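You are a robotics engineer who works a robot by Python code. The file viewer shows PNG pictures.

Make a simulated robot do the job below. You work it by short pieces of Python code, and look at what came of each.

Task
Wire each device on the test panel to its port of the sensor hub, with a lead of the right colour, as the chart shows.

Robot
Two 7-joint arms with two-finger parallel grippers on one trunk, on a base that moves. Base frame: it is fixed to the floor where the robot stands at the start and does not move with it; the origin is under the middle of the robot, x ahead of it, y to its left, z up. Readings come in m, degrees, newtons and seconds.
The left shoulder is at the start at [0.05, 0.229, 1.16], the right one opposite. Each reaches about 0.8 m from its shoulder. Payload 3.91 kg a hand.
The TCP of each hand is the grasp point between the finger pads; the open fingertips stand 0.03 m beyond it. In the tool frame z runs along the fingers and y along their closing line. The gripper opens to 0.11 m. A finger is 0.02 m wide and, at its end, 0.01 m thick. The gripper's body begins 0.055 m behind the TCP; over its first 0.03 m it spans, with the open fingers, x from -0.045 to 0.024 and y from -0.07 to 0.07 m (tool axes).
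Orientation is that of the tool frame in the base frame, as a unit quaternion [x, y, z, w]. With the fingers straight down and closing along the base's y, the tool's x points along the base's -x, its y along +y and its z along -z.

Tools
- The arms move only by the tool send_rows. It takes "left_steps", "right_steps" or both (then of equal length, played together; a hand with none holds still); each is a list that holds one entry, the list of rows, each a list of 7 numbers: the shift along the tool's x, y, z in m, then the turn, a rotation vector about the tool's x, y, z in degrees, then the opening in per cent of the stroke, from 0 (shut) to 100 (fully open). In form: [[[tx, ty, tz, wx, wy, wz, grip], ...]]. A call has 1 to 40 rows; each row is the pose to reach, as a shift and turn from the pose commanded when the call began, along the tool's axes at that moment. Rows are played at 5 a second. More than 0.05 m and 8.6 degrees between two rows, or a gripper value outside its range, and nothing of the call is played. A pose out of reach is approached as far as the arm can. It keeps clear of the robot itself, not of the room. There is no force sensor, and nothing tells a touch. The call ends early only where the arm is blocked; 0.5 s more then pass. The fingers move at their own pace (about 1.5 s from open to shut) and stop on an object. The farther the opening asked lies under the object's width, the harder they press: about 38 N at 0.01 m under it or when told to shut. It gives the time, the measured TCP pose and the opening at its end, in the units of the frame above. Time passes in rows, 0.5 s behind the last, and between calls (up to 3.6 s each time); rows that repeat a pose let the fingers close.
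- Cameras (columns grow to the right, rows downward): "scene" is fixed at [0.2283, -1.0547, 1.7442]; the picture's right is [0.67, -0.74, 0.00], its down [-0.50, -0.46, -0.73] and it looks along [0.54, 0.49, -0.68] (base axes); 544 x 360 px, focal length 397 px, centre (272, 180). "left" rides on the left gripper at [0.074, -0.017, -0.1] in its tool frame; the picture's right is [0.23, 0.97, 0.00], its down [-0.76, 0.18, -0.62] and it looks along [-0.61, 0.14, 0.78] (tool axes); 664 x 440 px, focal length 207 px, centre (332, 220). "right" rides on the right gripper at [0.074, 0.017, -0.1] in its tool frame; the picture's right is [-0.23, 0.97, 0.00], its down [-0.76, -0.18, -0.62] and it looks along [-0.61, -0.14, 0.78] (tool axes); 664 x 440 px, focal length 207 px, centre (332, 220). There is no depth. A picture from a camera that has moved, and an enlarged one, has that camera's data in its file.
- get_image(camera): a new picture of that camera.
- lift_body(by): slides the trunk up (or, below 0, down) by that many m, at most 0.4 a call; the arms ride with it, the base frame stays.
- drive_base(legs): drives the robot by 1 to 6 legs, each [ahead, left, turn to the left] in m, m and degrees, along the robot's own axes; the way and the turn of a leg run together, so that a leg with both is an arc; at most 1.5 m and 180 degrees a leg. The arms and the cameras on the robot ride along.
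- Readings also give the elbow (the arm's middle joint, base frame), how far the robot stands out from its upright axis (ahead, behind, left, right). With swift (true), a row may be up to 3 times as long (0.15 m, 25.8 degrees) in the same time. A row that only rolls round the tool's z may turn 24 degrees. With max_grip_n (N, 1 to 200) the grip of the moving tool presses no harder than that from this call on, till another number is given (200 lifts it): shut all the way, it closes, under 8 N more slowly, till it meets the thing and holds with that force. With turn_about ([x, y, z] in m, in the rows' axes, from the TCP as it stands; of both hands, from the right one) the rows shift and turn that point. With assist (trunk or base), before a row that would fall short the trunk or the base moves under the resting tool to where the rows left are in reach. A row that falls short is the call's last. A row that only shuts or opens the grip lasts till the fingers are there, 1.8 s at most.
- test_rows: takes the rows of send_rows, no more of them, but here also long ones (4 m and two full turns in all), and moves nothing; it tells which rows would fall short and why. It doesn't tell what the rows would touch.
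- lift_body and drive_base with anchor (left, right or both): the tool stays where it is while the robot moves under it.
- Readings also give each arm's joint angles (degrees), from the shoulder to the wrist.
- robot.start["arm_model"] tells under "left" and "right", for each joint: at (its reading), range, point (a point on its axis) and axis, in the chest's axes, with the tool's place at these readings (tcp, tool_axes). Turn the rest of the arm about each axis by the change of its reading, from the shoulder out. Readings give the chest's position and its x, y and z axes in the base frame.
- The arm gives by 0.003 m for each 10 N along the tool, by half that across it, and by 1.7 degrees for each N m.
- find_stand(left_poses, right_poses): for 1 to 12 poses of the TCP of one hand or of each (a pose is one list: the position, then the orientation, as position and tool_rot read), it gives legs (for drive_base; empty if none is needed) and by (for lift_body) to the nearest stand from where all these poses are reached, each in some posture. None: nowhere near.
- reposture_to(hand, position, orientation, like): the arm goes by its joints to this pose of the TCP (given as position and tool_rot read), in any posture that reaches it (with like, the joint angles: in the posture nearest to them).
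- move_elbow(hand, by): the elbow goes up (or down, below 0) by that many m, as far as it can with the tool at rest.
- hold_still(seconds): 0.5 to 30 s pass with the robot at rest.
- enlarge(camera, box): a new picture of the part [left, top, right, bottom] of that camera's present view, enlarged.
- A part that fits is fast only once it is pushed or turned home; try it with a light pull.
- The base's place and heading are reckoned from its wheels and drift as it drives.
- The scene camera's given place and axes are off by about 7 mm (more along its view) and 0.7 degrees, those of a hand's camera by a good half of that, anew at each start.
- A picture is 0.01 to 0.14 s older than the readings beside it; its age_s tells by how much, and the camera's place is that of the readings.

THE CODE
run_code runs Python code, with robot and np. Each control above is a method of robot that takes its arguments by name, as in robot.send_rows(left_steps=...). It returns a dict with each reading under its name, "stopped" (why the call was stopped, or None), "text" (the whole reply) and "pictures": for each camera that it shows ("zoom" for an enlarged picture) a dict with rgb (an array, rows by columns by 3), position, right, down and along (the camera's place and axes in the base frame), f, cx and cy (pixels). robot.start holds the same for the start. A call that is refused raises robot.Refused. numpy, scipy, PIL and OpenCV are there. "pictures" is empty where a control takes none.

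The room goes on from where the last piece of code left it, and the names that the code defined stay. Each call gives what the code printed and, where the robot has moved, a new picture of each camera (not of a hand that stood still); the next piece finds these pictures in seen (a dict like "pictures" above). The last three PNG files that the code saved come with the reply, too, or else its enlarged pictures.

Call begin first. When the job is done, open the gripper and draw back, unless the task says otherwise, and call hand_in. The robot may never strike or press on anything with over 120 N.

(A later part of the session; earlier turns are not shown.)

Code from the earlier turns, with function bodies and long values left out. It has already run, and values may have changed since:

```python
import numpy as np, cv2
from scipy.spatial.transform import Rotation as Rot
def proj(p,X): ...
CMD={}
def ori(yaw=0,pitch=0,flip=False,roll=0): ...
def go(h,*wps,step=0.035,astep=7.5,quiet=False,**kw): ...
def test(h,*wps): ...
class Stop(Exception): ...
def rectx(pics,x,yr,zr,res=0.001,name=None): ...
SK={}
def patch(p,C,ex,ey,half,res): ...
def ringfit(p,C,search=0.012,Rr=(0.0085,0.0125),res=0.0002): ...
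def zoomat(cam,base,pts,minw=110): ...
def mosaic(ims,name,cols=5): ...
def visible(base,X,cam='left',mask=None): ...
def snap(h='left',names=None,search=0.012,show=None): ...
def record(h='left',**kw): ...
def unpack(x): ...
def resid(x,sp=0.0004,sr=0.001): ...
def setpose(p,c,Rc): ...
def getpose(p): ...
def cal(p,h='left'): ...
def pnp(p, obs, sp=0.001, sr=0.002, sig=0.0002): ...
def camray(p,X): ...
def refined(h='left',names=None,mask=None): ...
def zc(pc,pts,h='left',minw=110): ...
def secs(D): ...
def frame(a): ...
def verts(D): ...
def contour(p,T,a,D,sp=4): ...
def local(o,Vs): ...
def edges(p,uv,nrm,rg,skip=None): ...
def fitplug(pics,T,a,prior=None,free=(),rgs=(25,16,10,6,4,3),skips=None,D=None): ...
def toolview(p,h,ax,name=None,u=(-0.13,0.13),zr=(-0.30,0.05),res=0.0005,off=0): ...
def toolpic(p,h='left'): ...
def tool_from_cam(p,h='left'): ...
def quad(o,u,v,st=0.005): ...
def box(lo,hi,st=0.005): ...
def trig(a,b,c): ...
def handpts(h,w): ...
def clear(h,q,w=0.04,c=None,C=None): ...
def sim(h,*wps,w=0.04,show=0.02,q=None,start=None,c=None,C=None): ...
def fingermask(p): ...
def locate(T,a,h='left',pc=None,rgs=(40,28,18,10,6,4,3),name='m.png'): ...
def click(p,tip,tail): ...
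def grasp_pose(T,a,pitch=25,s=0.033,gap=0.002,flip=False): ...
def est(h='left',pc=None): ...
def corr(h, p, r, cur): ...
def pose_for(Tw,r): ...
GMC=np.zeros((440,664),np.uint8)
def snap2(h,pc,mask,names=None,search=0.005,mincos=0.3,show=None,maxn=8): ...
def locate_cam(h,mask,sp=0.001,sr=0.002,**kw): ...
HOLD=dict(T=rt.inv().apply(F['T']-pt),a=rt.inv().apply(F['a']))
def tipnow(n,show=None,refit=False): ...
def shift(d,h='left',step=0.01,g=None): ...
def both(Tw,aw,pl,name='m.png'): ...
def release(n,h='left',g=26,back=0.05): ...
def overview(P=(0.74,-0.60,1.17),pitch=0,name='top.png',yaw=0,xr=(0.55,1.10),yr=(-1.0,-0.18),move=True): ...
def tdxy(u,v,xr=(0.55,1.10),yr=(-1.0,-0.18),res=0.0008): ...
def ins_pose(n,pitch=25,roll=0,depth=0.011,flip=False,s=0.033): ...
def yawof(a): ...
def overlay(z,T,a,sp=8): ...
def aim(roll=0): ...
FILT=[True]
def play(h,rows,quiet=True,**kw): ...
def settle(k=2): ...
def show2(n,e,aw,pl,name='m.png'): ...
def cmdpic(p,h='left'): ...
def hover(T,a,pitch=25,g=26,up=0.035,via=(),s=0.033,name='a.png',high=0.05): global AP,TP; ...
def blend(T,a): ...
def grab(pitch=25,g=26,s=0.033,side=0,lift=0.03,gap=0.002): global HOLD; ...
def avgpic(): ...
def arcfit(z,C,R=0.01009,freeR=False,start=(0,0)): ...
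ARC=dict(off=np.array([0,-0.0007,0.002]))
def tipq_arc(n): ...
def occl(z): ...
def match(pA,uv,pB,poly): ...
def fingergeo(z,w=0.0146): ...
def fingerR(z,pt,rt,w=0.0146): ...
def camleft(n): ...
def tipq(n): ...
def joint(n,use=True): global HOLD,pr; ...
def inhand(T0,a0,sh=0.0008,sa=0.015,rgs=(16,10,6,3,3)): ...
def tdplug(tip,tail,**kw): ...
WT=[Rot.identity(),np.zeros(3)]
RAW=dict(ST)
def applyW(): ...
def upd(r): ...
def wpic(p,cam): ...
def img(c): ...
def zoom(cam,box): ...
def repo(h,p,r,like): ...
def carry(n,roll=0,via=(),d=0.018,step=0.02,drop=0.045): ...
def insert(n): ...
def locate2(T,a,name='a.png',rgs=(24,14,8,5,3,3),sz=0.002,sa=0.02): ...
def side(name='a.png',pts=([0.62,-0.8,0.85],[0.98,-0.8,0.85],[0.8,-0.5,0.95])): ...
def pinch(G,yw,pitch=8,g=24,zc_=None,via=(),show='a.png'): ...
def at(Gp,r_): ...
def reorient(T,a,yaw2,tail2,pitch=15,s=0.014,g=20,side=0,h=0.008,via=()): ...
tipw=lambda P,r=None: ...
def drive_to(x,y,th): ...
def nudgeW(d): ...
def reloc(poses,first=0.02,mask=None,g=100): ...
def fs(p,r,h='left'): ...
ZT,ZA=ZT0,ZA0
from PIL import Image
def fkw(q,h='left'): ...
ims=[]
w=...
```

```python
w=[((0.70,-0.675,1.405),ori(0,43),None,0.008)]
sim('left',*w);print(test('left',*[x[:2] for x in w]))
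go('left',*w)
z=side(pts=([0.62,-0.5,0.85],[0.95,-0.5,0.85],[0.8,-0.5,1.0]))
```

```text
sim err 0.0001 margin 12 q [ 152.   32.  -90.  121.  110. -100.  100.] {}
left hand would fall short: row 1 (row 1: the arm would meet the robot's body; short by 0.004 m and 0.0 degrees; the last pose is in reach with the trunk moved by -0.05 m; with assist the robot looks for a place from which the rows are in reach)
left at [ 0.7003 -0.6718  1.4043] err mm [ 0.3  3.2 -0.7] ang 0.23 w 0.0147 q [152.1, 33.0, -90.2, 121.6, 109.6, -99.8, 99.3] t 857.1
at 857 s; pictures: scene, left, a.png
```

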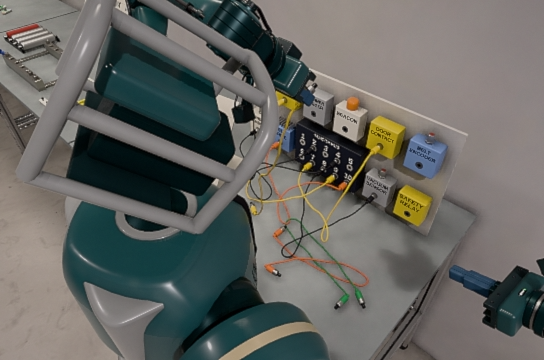

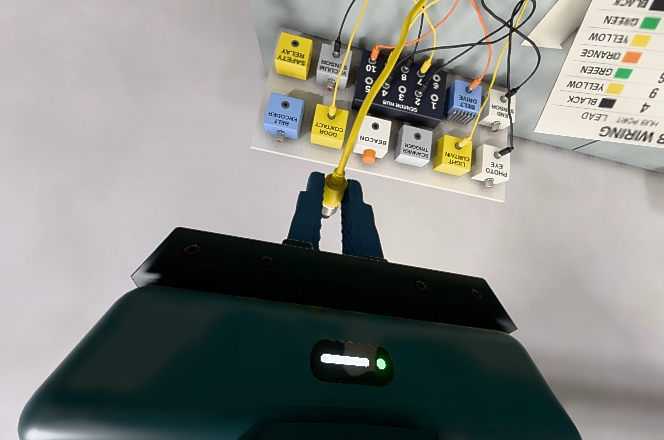

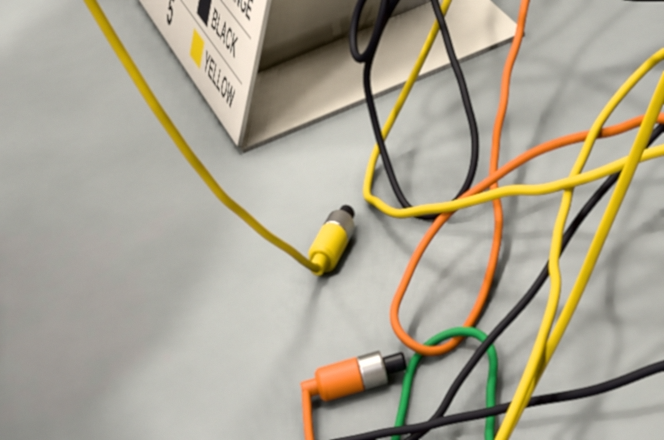

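```python
def ok(h,*w):
    t=test(h,*[x[:2] for x in w])
    if 'every row is in reach' not in t: print(t);raise Stop()
w=[((0.77,-0.64,1.33),ori(0,38),None,0.02),((0.85,-0.58,1.14),ori(5,33),None,0.02)]
sim('left',*w);ok('left',*w)
go('left',*w);settle()
reloc([None],first=0.022,mask=GMC)
go('left',((0.87,-0.60,1.10),ori(0,33)),quiet=True);settle()
reloc([None],first=0.008,mask=GMC)
z=side(pts=([0.62,-0.5,0.85],[0.95,-0.5,0.85],[0.8,-0.6,1.0]))
```

```text
sim err 0.0000 margin 11 q [ 120.   55. -120.  130.   66.  -78.   97.] {}
left at [ 0.8507 -0.5778  1.138 ] err mm [ 0.7  2.2 -2. ] ang 0.44 w 0.0147 q [118.9, 55.6, -119.1, 130.6, 65.3, -77.8, 96.8] t 862.1
few rings []
no fix
few rings []
no fix
at 864 s; pictures: scene, left, a.png
```

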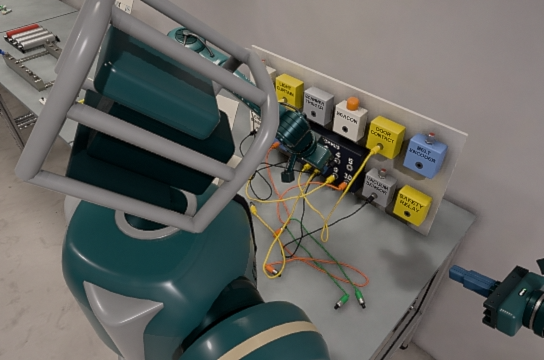

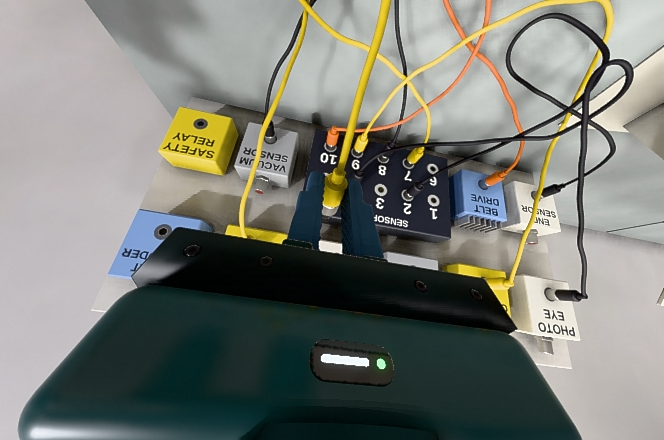

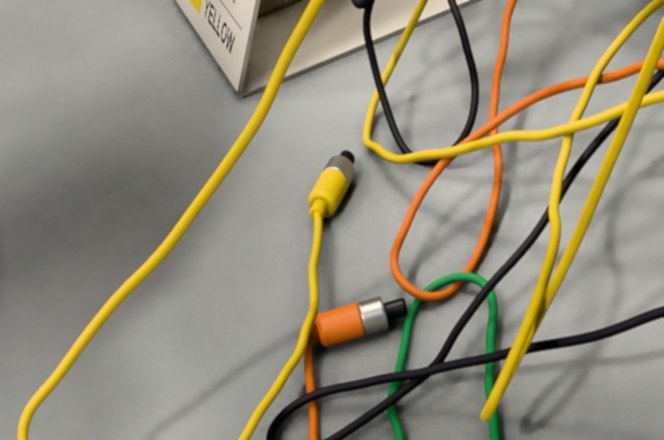

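```python
from scipy.optimize import least_squares
pc=cal(img('left'))
obs={'safety':(201,124),'enc':(162,232),'3':(381,191),'6':(432,169),'1':(433,202)}
for n,uv in obs.items(): print(n,uv,proj(pc,SK[n]).round(0))
def coarse(pc,obs,apply=True):
    c,Rc=getpose(pc)
    def f(x):
        p2=setpose(pc,c+[x[0],x[1],0],Rot.from_rotvec([0,0,x[2]]).as_matrix()@Rc)
        return np.concatenate([np.ravel(proj(p2,SK[n]))-uv for n,uv in obs.items()])
    s=least_squares(f,np.zeros(3));x=s.x;print('shift mm',(x[:2]*1000).round(1),'yaw',np.degrees(x[2]).round(2),'res',s.fun.round(1))
    if apply:
        dR=Rot.from_rotvec([0,0,x[2]]);dt=c+[x[0],x[1],0]-dR.apply(c);dt[2]=0
        WT[0]=dR*WT[0];WT[1]=dR.apply(WT[1])+dt;applyW()
        for h in CMD: CMD[h]=(dR.apply(CMD[h][0])+dt,dR*CMD[h][1])
    return x
coarse(pc,obs,False)
```

```text
safety (201, 124) [180. 117.]
enc (162, 232) [138. 227.]
3 (381, 191) [364. 187.]
6 (432, 169) [416. 168.]
1 (433, 202) [416. 199.]
shift mm [  0.1 -20.3] yaw -1.31 res [-0.4 -0.7  1.1 -0.4 -0.5 -0.7  0.1  0.6 -0.3 -1. ]
at 864 s; pictures: none, as the robot has not moved
```

```python
coarse(pc,obs,True)
reloc([None],first=0.008,mask=GMC)
for ps in [((0.87,-0.56,1.13),ori(8,33)),((0.88,-0.64,1.08),ori(0,33))]:
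    go('left',ps,quiet=True);settle();reloc([None],first=0.006,mask=GMC)
bx,by,bt=RAW['robot x, y, heading'];print(WT[0].apply([bx,by,0])+WT[1],bt+np.degrees(WT[0].as_rotvec()[2]))
F=inhand(HOLD['T'],HOLD['a']);Image.fromarray(F['vis'][0]).save('b.png')
```

```text
shift mm [  0.1 -20.3] yaw -1.31 res [-0.4 -0.7  1.1 -0.4 -0.5 -0.7  0.1  0.6 -0.3 -1. ]
['3', '1', '6', 'safety'] [1.3 2.5 0.3] [ 0.01  0.12 -0.49] 0.06
yaw fix -0.49 shift [1.3 2.5 0.3]
['beacon', '3', '1', '5', '6', 'enc', 'safety'] [1.2 0.4 0.8] [0.01 0.18 0.09] 0.28
yaw fix 0.09 shift [1.2 0.4 0.8]
['3', '1', '6', 'safety'] [ 0.3 -0.2  0.2] [ 0.02  0.03 -0.11] 0.06
yaw fix -0.11 shift [ 0.3 -0.2  0.2]
[ 0.3654 -0.706   0.    ] -16.35846281029513
inhand [-30.23   0.61  37.92] shift along/up mm -0.35 0.51 pitch 19.3 [0.43]
at 867 s; pictures: scene, left, b.png
```

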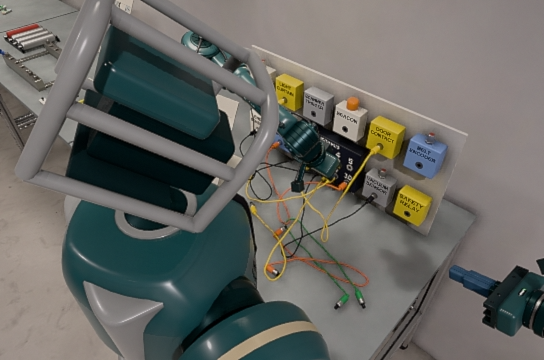

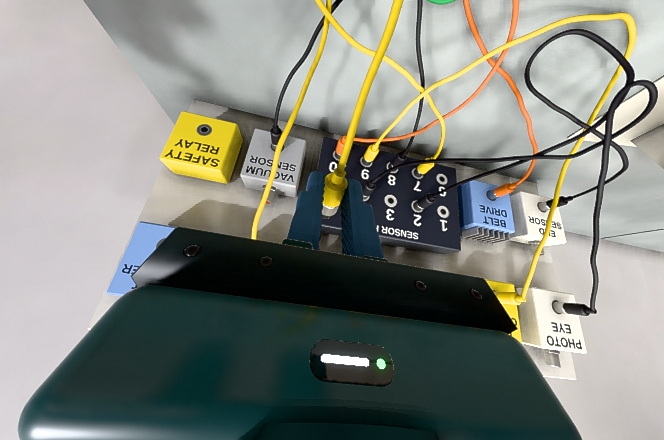

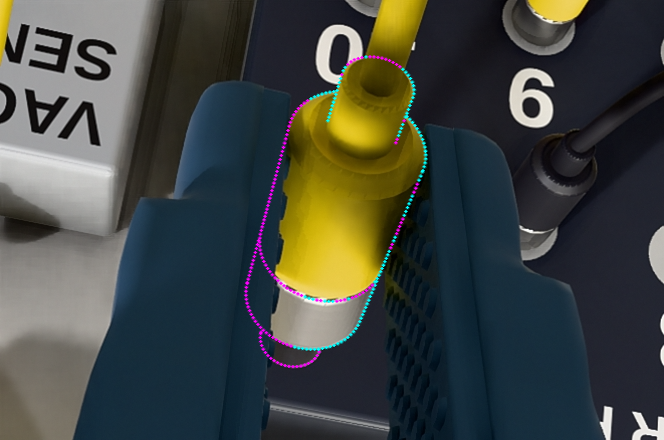

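```python
RVU=([0.86,-0.95,1.06],ori(80,84,True))
sim('right',RVU);go('right',RVU,quiet=True)
carry('5',roll=-8)
print(joint('5'))
```

```text
sim err 0.0001 margin 29 q [ 47.  25. -40.  58. -52.  81. -90.] {}
sim err 0.0001 margin 25 q [  97.   42. -120.   83.   84.  -49.   64.] {'body-panel': 8, 'fing-panel': 11, 'fing-plug4': 18}
  tip [-18.36   2.24   0.3 ] [-0.1  0.1] lag [-0.4  2.  -0.3] 3,1,6,arc0.05 0.14
right pnp ['enc', 'beacon', 'safety', '5', 'scan'] [-2.6  0.6  0.1] [-0.12  0.03 -0.05] 0.7
joint [-18.89   2.29   0.94] [0.1 0.5] [0.44, 0.44]
True
at 871 s; pictures: scene, right, left, j.png
```

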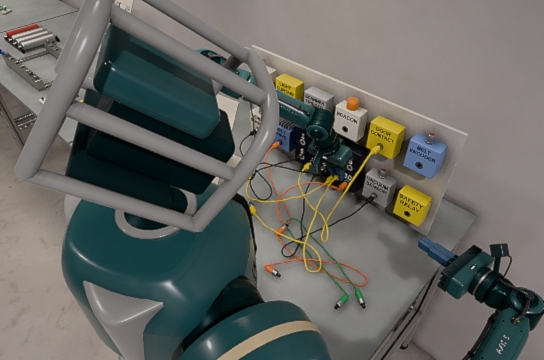

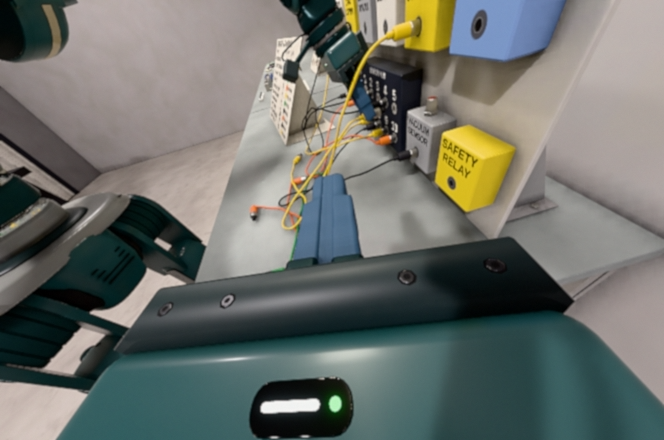

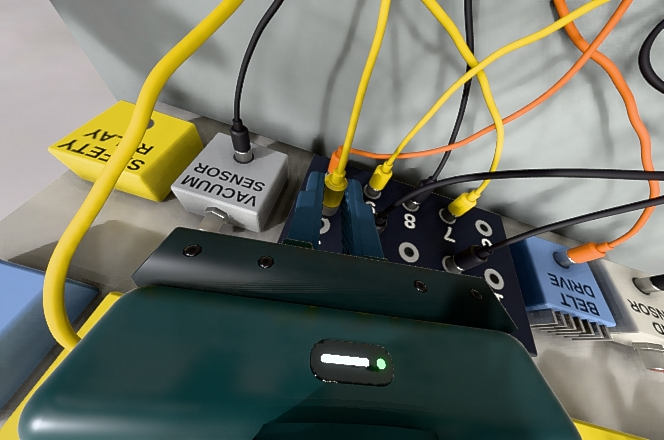

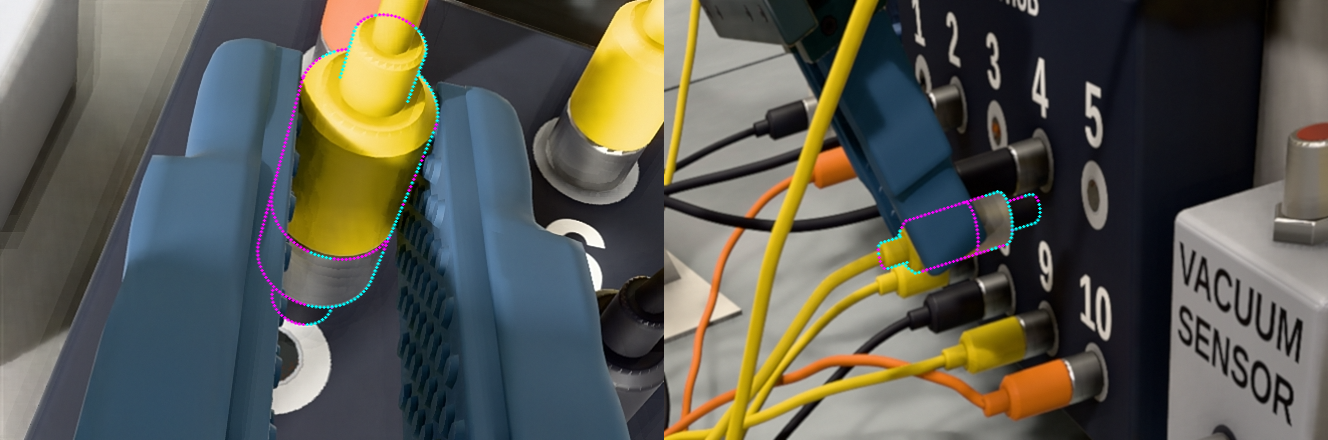

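```python
insert('5')
```

```text
tip [-18.89   2.29   0.94] [0.1 0.5] lag [-0.4  2.  -0.3] 3,1,6,arc0.05 0.14
  tip [-4.23 -0.12 -0.17] [ 0.1 -0.1] lag [-0.6  1.7 -0.3] 3,1,6,safety,arc0.01 0.16
  tip [ 4.3  -0.04  0.16] [-0.  -0.6] lag [-1.1  1.9  0.2] 3,1,6,safety,arc0.06 0.23
  tip [10.71 -0.06  0.07] [ 0.  -1.3] lag [-7.9  1.8  0.7] 3,1,6,safety,arc0.01 0.16
  tip [10.76 -0.04  0.16] [ 0.1 -0.3] lag [1.2 1.8 0.1] 3,1,6,safety,arc0.03 0.19
5 seated, depth 10.71, under pull 10.76
at 878 s; pictures: scene, right, left, m.png
```

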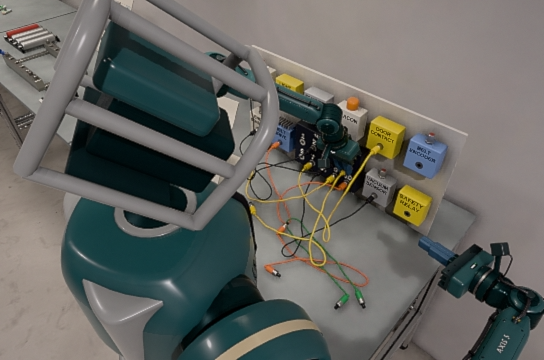

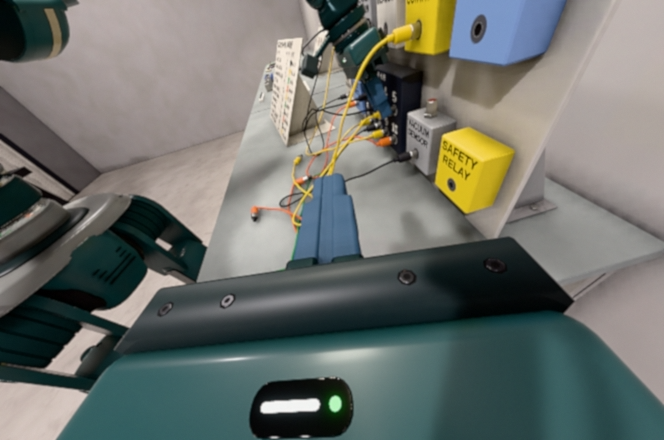

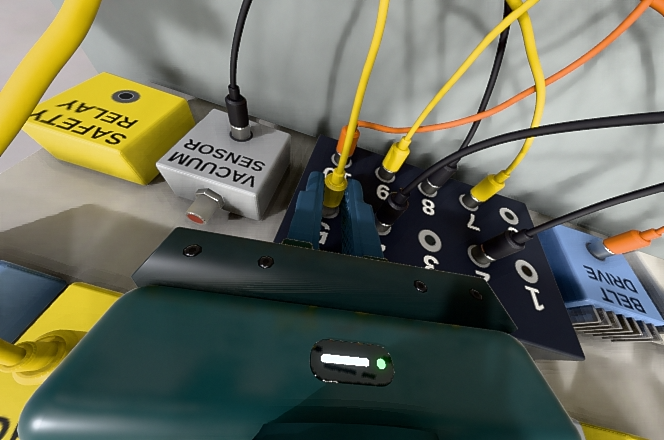

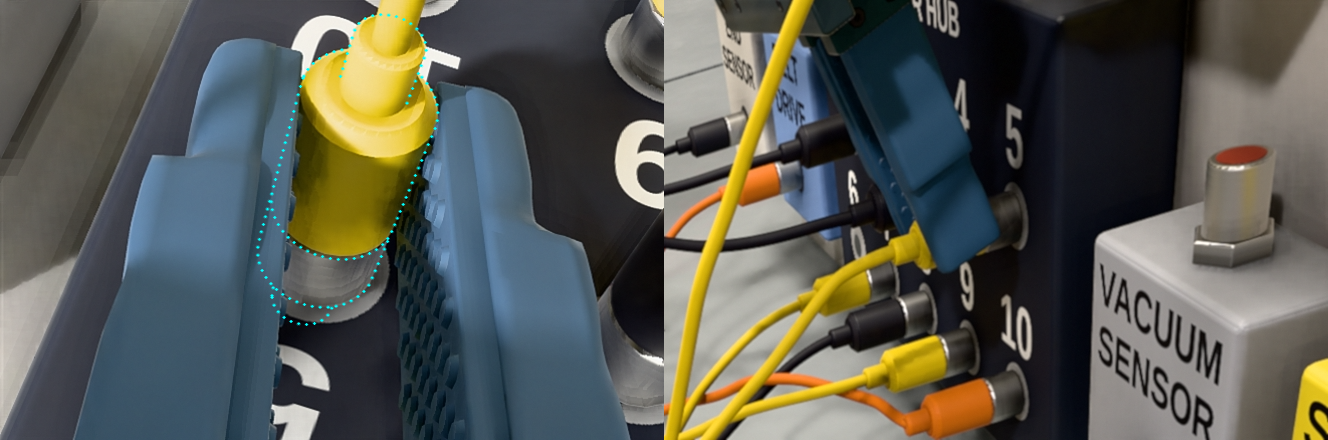

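```python
release('5',g=24)
go('left',((0.88,-0.61,1.12),ori(0,15),40),quiet=True)
ov=overview(P=(0.76,-0.60,1.17),yaw=-5,pitch=-5)
```

```text
at 884 s; pictures: scene, left, top.png
```

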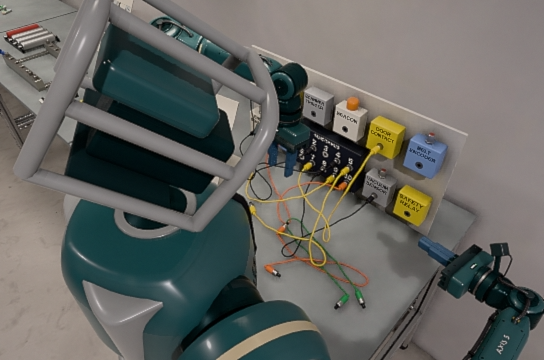

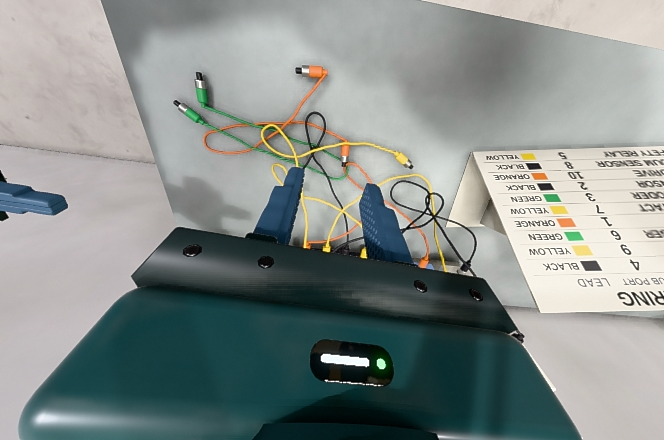

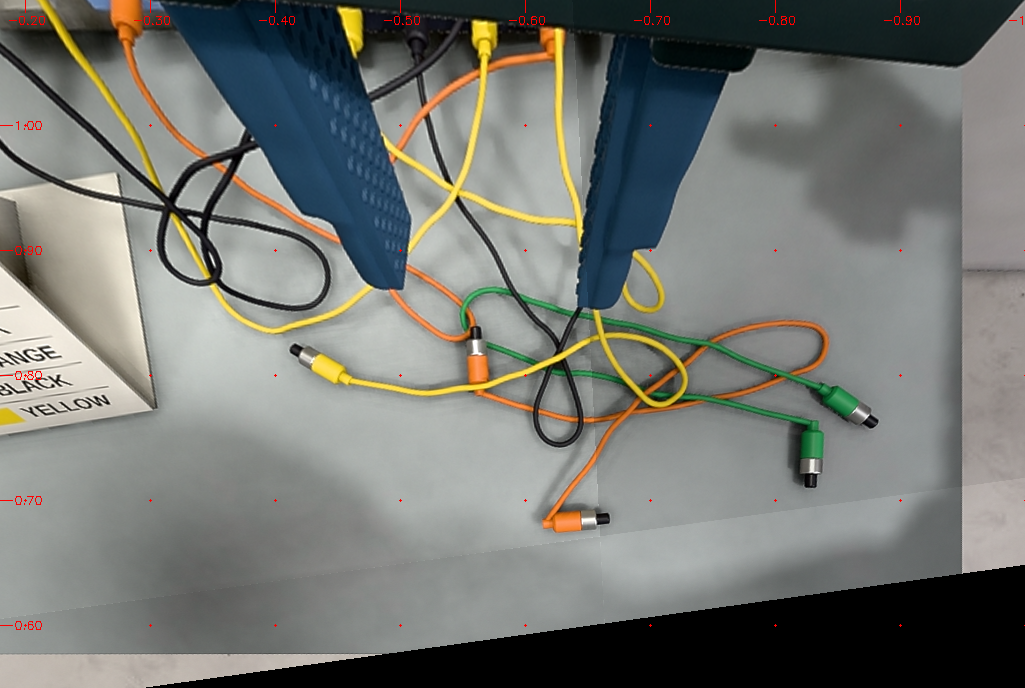

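```python
T,a=tdplug((291,348),(350,380))
T,a=locate(T,a,pc=ov,name='b.png')
hover(T,a,pitch=22,g=26,via=[((0.78,-0.50,1.08),ori(30,15))])
```

```text
len 0.0532
plug [ 0.8208 -0.4156  0.8555] yaw 60.0 dip 0.1 [0.82]
sim err 0.0000 margin 7 q [  89.   59. -137.  114.   50.  -66.  150.] {'fing-table': 2}
plug [ 0.8229 -0.4181  0.8564] yaw 60.1 dip 0.5 zG-ZA 0.6 [0.8]
at 887 s; pictures: scene, left, b.png, a.png
```

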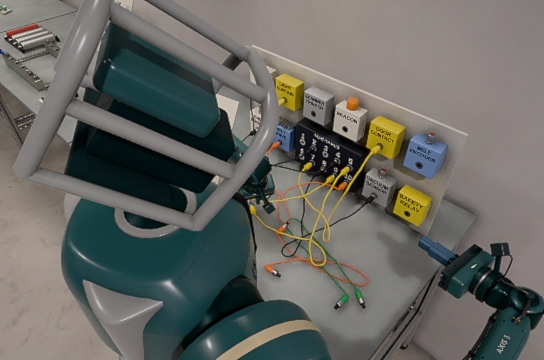

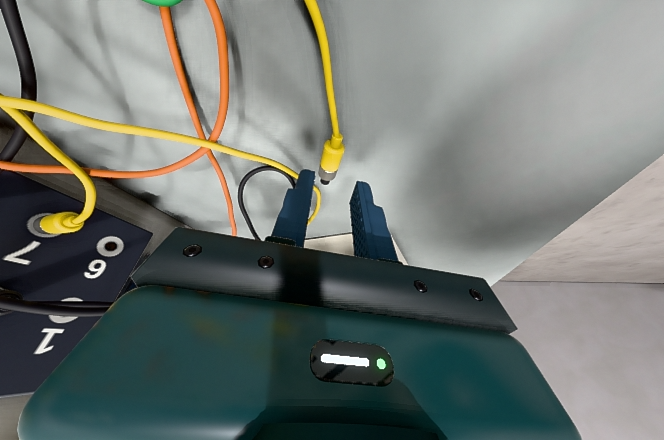

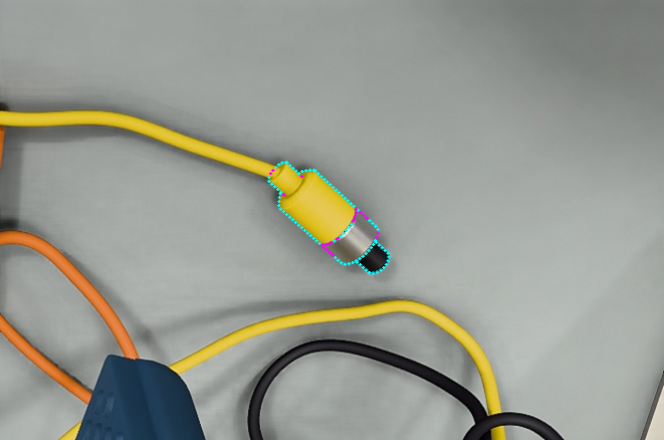

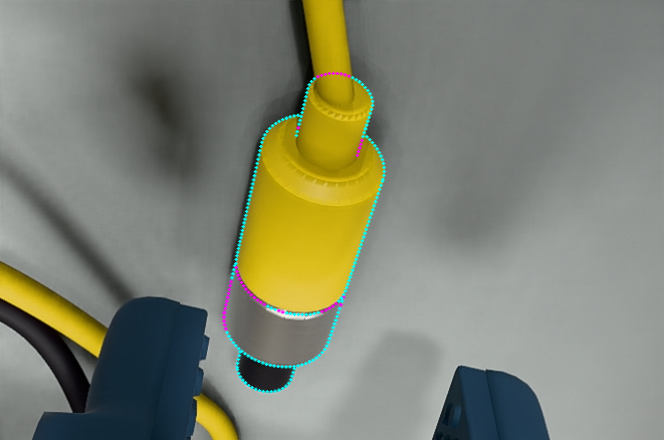

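```python
grab(22,26,lift=0.04)
RVS=([0.87,-1.01,1.03],ori(80,80,True))
sim('right',RVS);go('right',RVS,quiet=True)
via=[((0.76,-0.50,1.00),ori(30,20)),((0.76,-0.66,1.02),ori(0,20)),((0.80,-0.82,1.02),ori(0,20))]
ok('left',*via)
carry('safety',via=via)
print(joint('safety'))
```

```text
dz 0.3 meas-cmd mm [-1.  -2.2 -0.4]
width 0.0143
inhand [-30.9    0.62  40.26] shift along/up mm 0.29 0.09 pitch 21.3 [0.45]
sim err 0.0002 margin 24 q [  54.   23.  -42.   37.  -54.   91. -100.] {}
sim err 0.0001 margin 5 q [  80.    4. -104.   46.   72.  -63.   67.] {'fing-panel': 12, 'body-panel': 19}
  tip [-19.02   1.91  -1.22] [-0.1 -0. ] lag [-0.7  1.9 -0.9] arc2.03 0.03
right pnp ['safety'] [-1.2  0.4 -0.3] [-0.01 -0.04 -0.01] 0.02
joint [-19.2    1.94  -0.96] [-0.1  0.1] [0.43, 0.28]
True
at 901 s; pictures: scene, right, left, b.png, j.png
```

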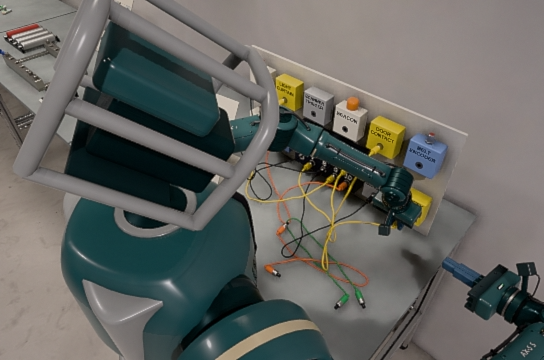

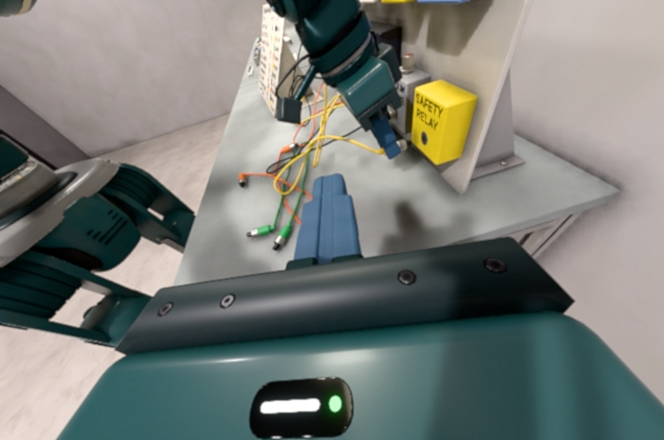

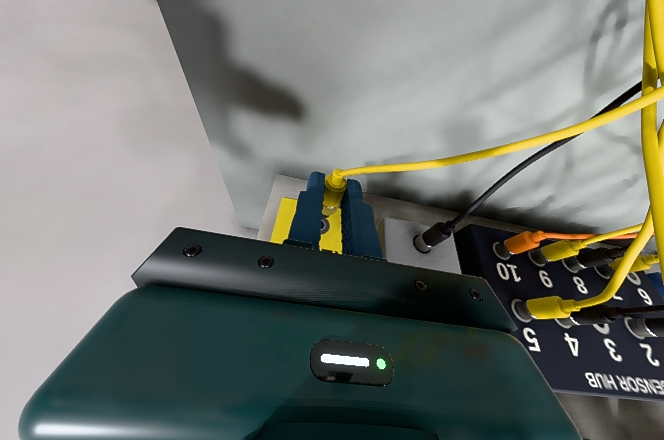

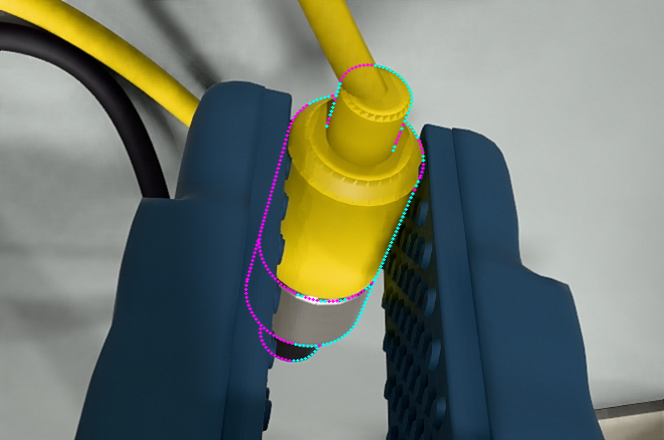

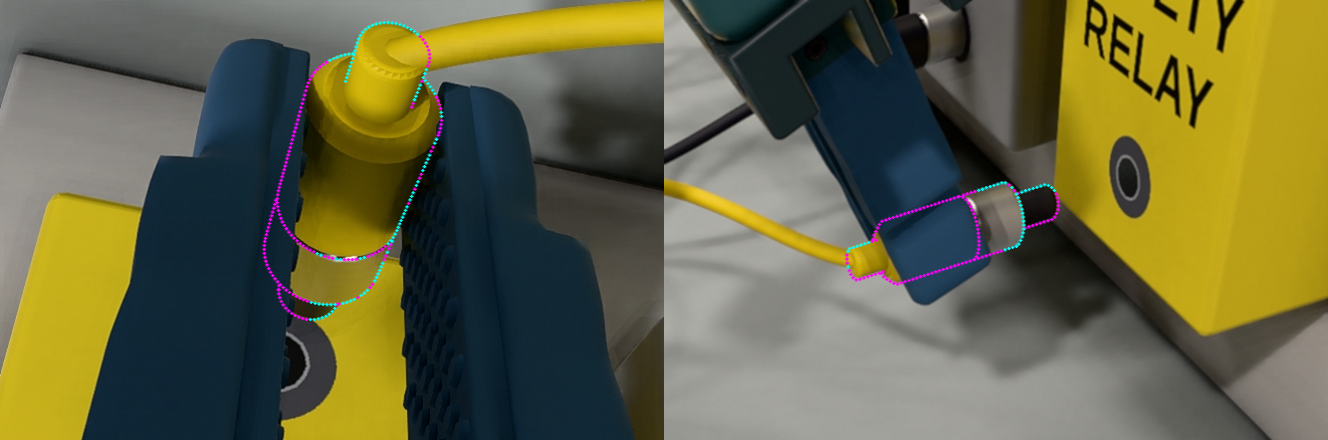

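```python
print(ARC)
ARC['off']=np.zeros(3)
e=tipq_arc('safety');e=tipq('safety')
```

```text
{'off': array([0.    , 0.    , 0.0011])}
  tip [-18.84   1.98  -1.16] plane [-18.84   1.98  -1.16] [-0.1  0.1] lag [-0.4  2.  -1.1] 54 0.019
  tip [-19.2    1.94  -0.96] [-0.1  0.1] lag [-0.7  1.9 -0.9] arc2.04 0.03
at 901 s; pictures: 1717_zoom.png, 1719_zoom.png, 1720_zoom.png
```

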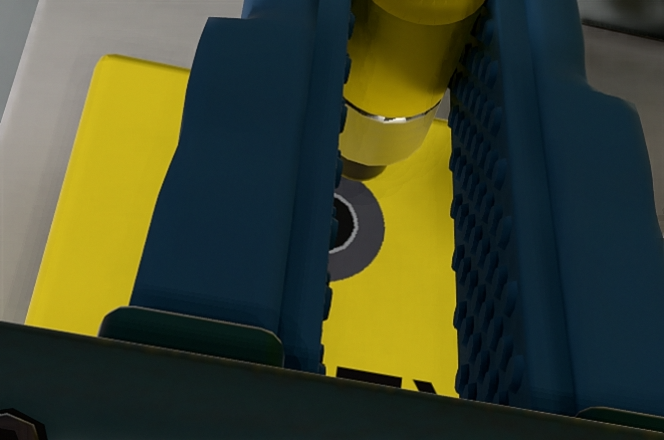

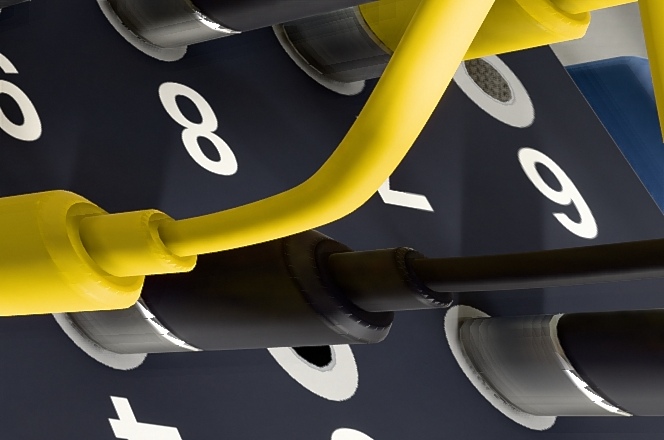

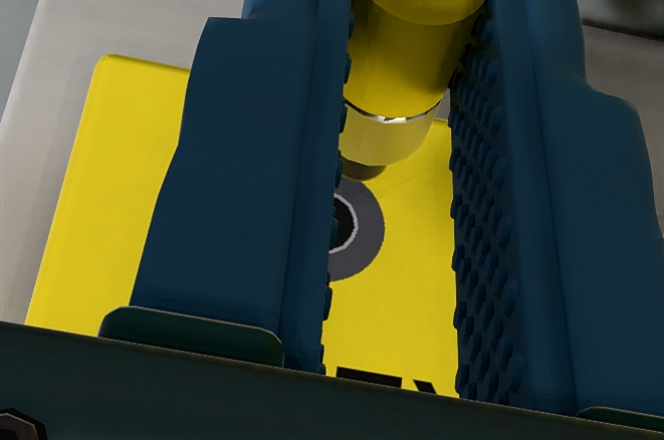

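```python
def insert_arc(n):
    global tipq
    keep=tipq;tipq=tipq_arc
    try: insert(n)
    finally: tipq=keep
insert_arc('safety')
```

```text
tip [-18.84   1.98  -1.16] plane [-18.84   1.98  -1.16] [-0.1  0.1] lag [-0.4  2.  -1.1] 54 0.018
  tip [-4.58 -0.61  1.13] plane [-4.58 -0.61  1.13] [-0.1  0.2] lag [-1.   1.3 -0.1] 54 0.019
  tip [-4.51 -0.46  1.25] plane [-4.51 -0.46  1.25] [-0.   0.2] lag [-1.   1.1  0.7] 53 0.018
  tip [-3.9   0.27  0.26] plane [-3.9   0.27  0.26] [-0.   0.1] lag [-0.3  1.6  0.4] 51 0.018
  tip [ 3.05 -0.01 -0.  ] plane [ 4.1   0.11 -0.67] [ 0.  -0.1] lag [-2.2  1.4  0.4] 44 0.013
  tip [14.31  0.52 -2.2 ] plane [14.31  0.52 -2.2 ] [ 0.1 -0.7] lag [-4.1  1.8 -1.4] 32 0.018
  tip [10.93  0.02  0.  ] plane [11.97  0.14 -0.7 ] [-0.  -0.2] lag [-1.8  1.5  0.5] 33 0.015
gave way
Traceback (most recent call last):
  File "code157", line 6, in <module>
    insert_arc('safety')
    ~~~~~~~~~~^^^^^^^^^^
  File "code157", line 4, in insert_arc
    try: insert(n)
         ~~~~~~^^^
  File "code78", line 26, in insert
    if e[0]<home-0.0006: print('gave way');raise Stop()
                                           ^^^^^^^^^^^^
Stop
at 909 s; pictures: scene, left, m.png
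```

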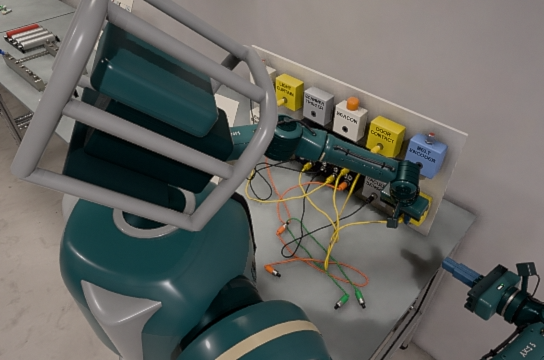

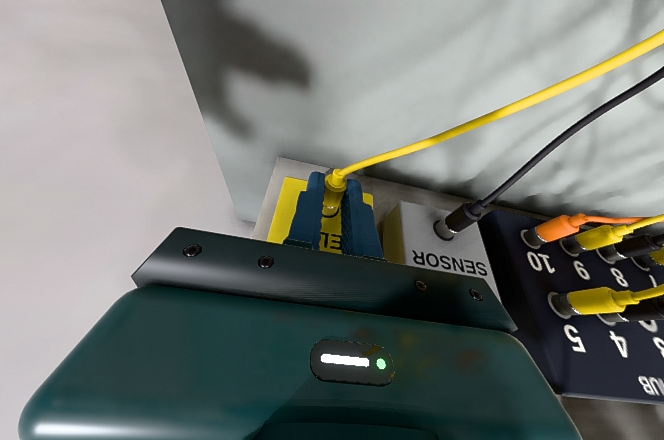

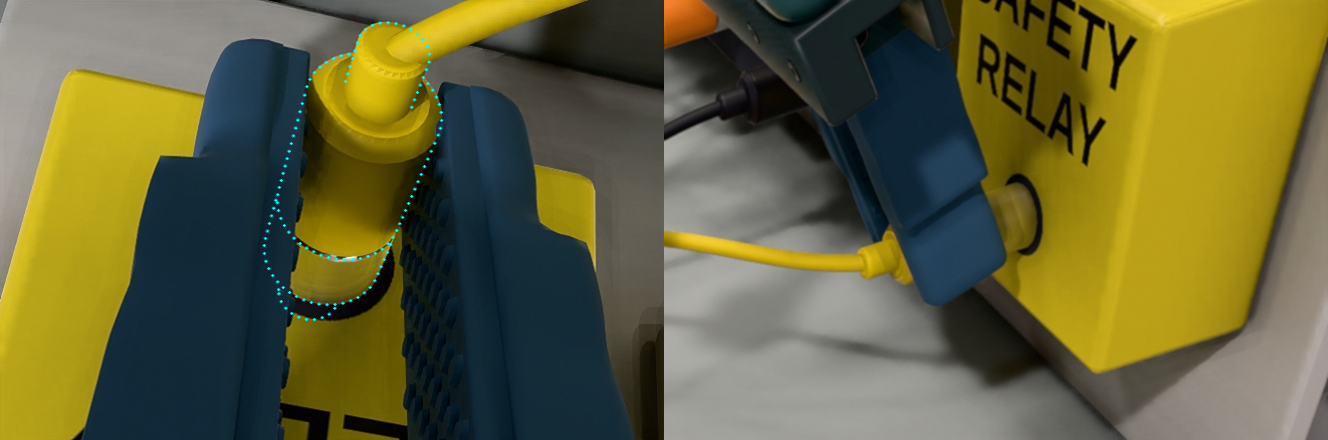

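```python
FILT[0]=False
def depth(n):
    pl=avgpic();z=zc(pl,[SK[n]]);o=arcfit(z,SK[n]+ARC['off'],R=0.01015 if n.isdigit() else 0.01009)
    C=o[0];ARC['off']=C-SK[n];pt,rt=tool_from_cam(pl);Tw=pt+rt.apply(HOLD['T']);c=pl['position']
    d=C-c;t=(d[1:]@(Tw-c)[1:])/(d[1:]@d[1:]);alt=Tw-(c+t*d)
    cm=CMD['left'][0]+CMD['left'][1].apply(HOLD['T'])-SK[n]
    print('depth %.2f'%(alt[0]*1000),'cmd depth %.1f'%(cm[0]*1000),'meas depth %.1f'%((Tw-SK[n])[0]*1000),o[2]);return alt[0]
try:
    depth('safety')
    shift([0.004,0,0],step=0.002);settle(1);depth('safety')
    shift([-0.008,0,0],step=0.003);settle(1);depth('safety')
    shift([-0.002,0,0],step=0.003);settle(1);depth('safety')
    shift([0.0025,0,0]);settle(1);depth('safety')
finally: FILT[0]=True
Image.fromarray(zc(cal(img('right'),'right'),[SK['safety']-[0.01,0,0]],'right')['rgb']).save('a.png')
```

```text
depth 11.00 cmd depth 15.3 meas depth 12.7 33
depth 11.13 cmd depth 19.3 meas depth 14.4 32
depth 10.89 cmd depth 11.3 meas depth 11.3 33
depth 10.80 cmd depth 9.3 meas depth 10.3 33
depth 10.91 cmd depth 11.8 meas depth 11.3 33
at 912 s; pictures: scene, a.png
```

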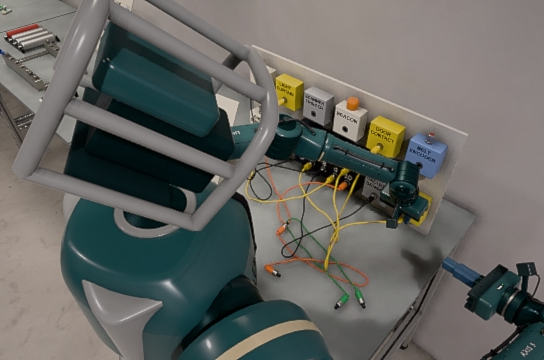

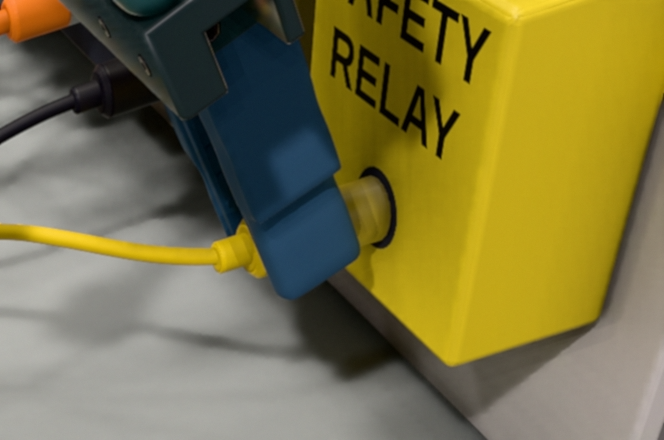

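```python
release('safety',g=26)
w=[((0.86,-0.80,1.06),ori(0,15),60),((0.77,-0.70,1.15),ori(-10,0),100)]
sim('left',*w);ok('left',*w);go('left',*w,quiet=True)
ov=overview(P=(0.78,-0.68,1.15),yaw=-10,pitch=-5)
```

```text
sim err 0.0000 margin 24 q [101.  39. -92. 116. 100. -91.  83.] {}
at 918 s; pictures: scene, left, top.png
```

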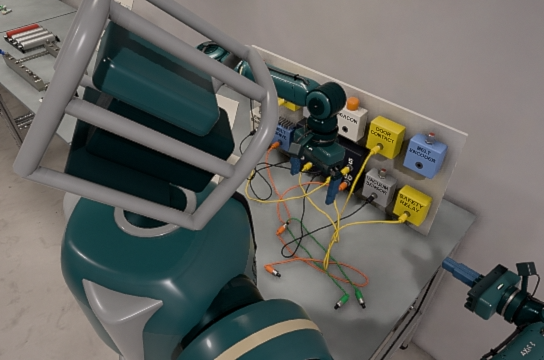

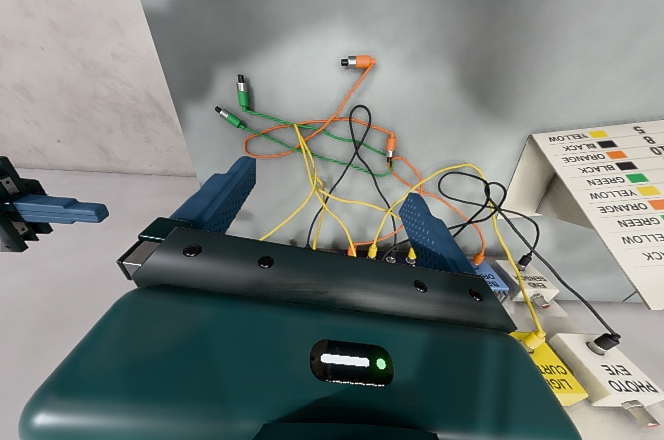

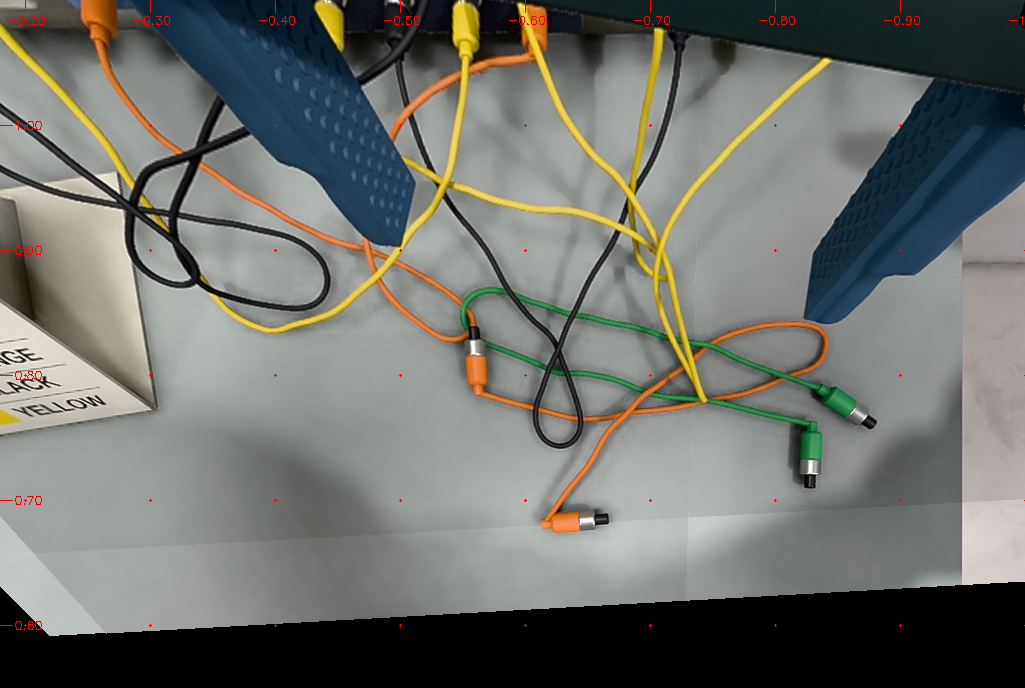

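```python
z=zc(ov,[[0.9,-0.50,ZT],[0.74,-0.66,ZT]]);Image.fromarray(z['rgb'][::-1,::-1]).save('a.png')
z=zc(ov,[[0.88,-0.66,ZT],[0.72,-0.89,ZT]]);Image.fromarray(z['rgb'][::-1,::-1]).save('c.png')
T,a=tdplug((877,425),(820,387))
T,a=locate(T,a,pc=ov,name='b.png')
```

```text
len 0.0543
plug [ 0.7594 -0.8769  0.8555] yaw -124.5 dip -0.3 [0.84]
at 918 s; pictures: a.png, c.png, b.png
```

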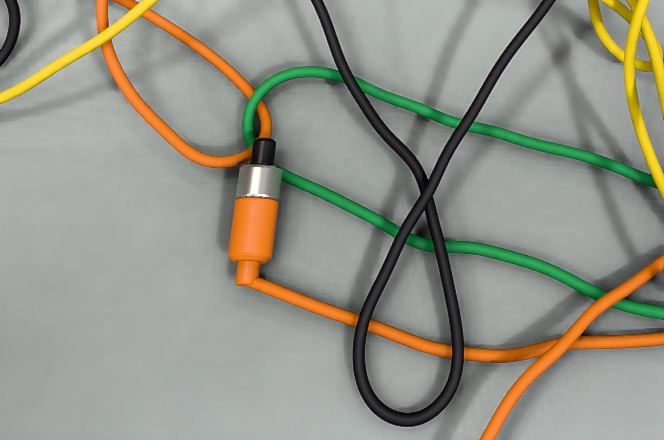

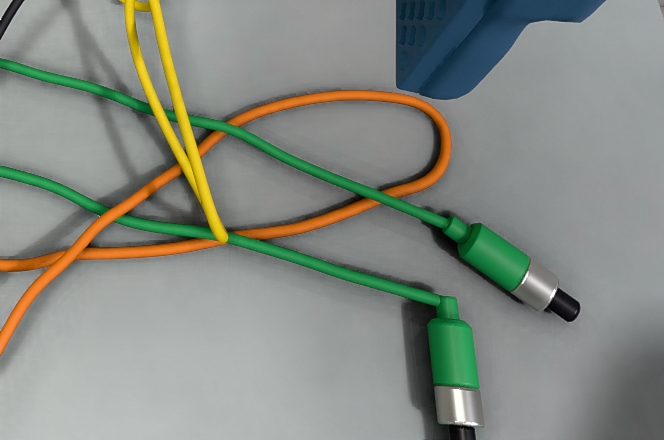

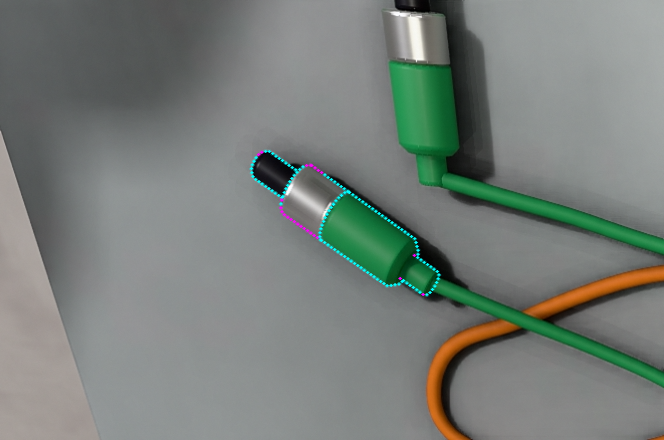

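```python
RVP=((0.78,-1.05,1.13),ori(85,72,True))
go('right',RVP,quiet=True)
via=[((0.76,-0.78,1.10),ori(-60,5)),((0.76,-0.86,1.03),ori(-124,20))]
gp,gr=grasp_pose(T,a,22);ok('left',*via,(gp,gr))
hover(T,a,pitch=22,g=22,via=via)
```

```text
sim err 0.0000 margin 23 q [ 66.  17. -97.  77.  88. -56. -51.] {'fing-table': 2}
plug [ 0.7618 -0.8789  0.8558] yaw -124.5 dip 0.1 zG-ZA 0.2 [0.83]
at 925 s; pictures: scene, right, left, a.png
```

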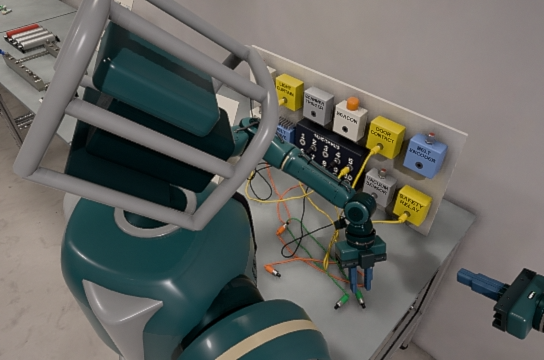

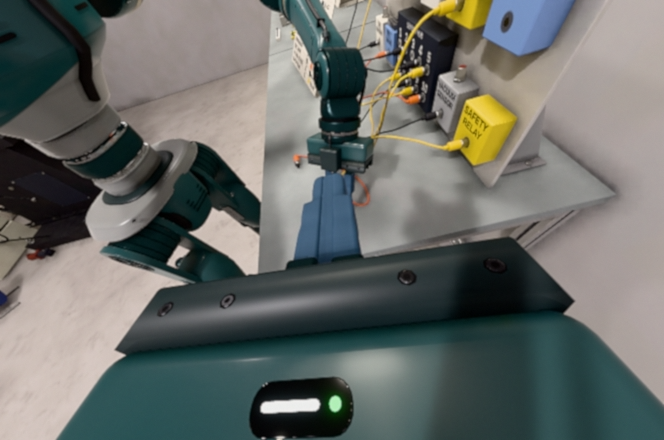

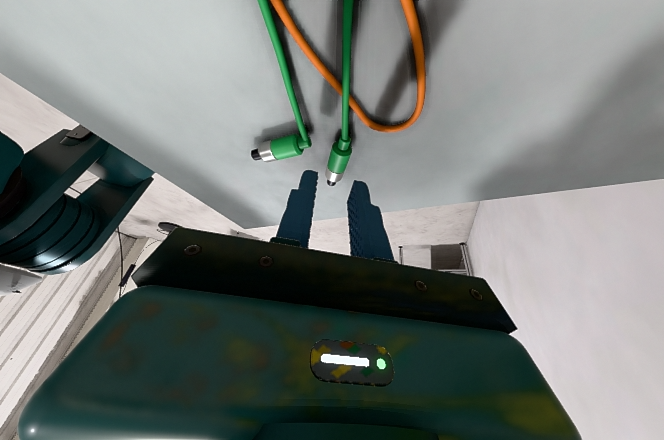

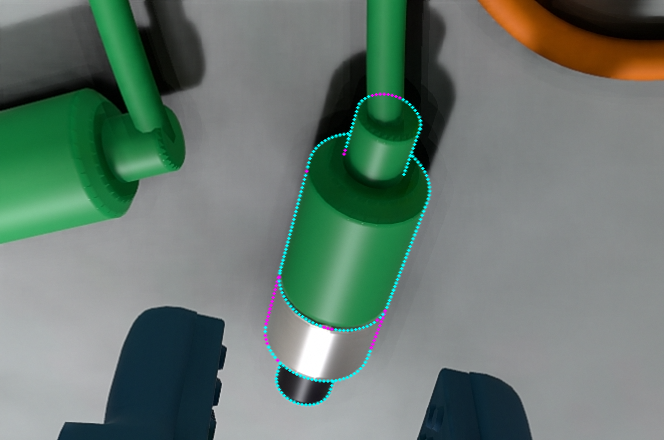

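```python
grab(22,22,side=0.002,lift=0.04)
w=[((0.76,-0.86,1.00),ori(-110,20),None,0.012),((0.75,-0.85,1.10),ori(-90,20),None,0.012)]
sim('left',*w);ok('left',*w);go('left',*w)
z=side(pts=([0.66,-0.8,0.85],[0.95,-0.8,0.85],[0.8,-0.5,0.95]))
Image.fromarray(zoom('scene',[230,170,400,320])['rgb']).save('c.png')
```

```text
dz 0.1 meas-cmd mm [0.3 0.3 0.7]
width 0.0146
inhand [-31.45   0.62  41.12] shift along/up mm 1.12 -0.51 pitch 22.1 [0.5]
sim err 0.0000 margin 37 q [ 87.  22. -88. 107.  84. -72.  12.] {}
left at [ 0.7512 -0.8495  1.102 ] err mm [1.2 0.5 2. ] ang 0.19 w 0.0146 q [88.7, 22.6, -89.0, 107.5, 85.1, -71.5, 11.9] t 931.6
at 932 s; pictures: scene, left, b.png, a.png, c.png
```

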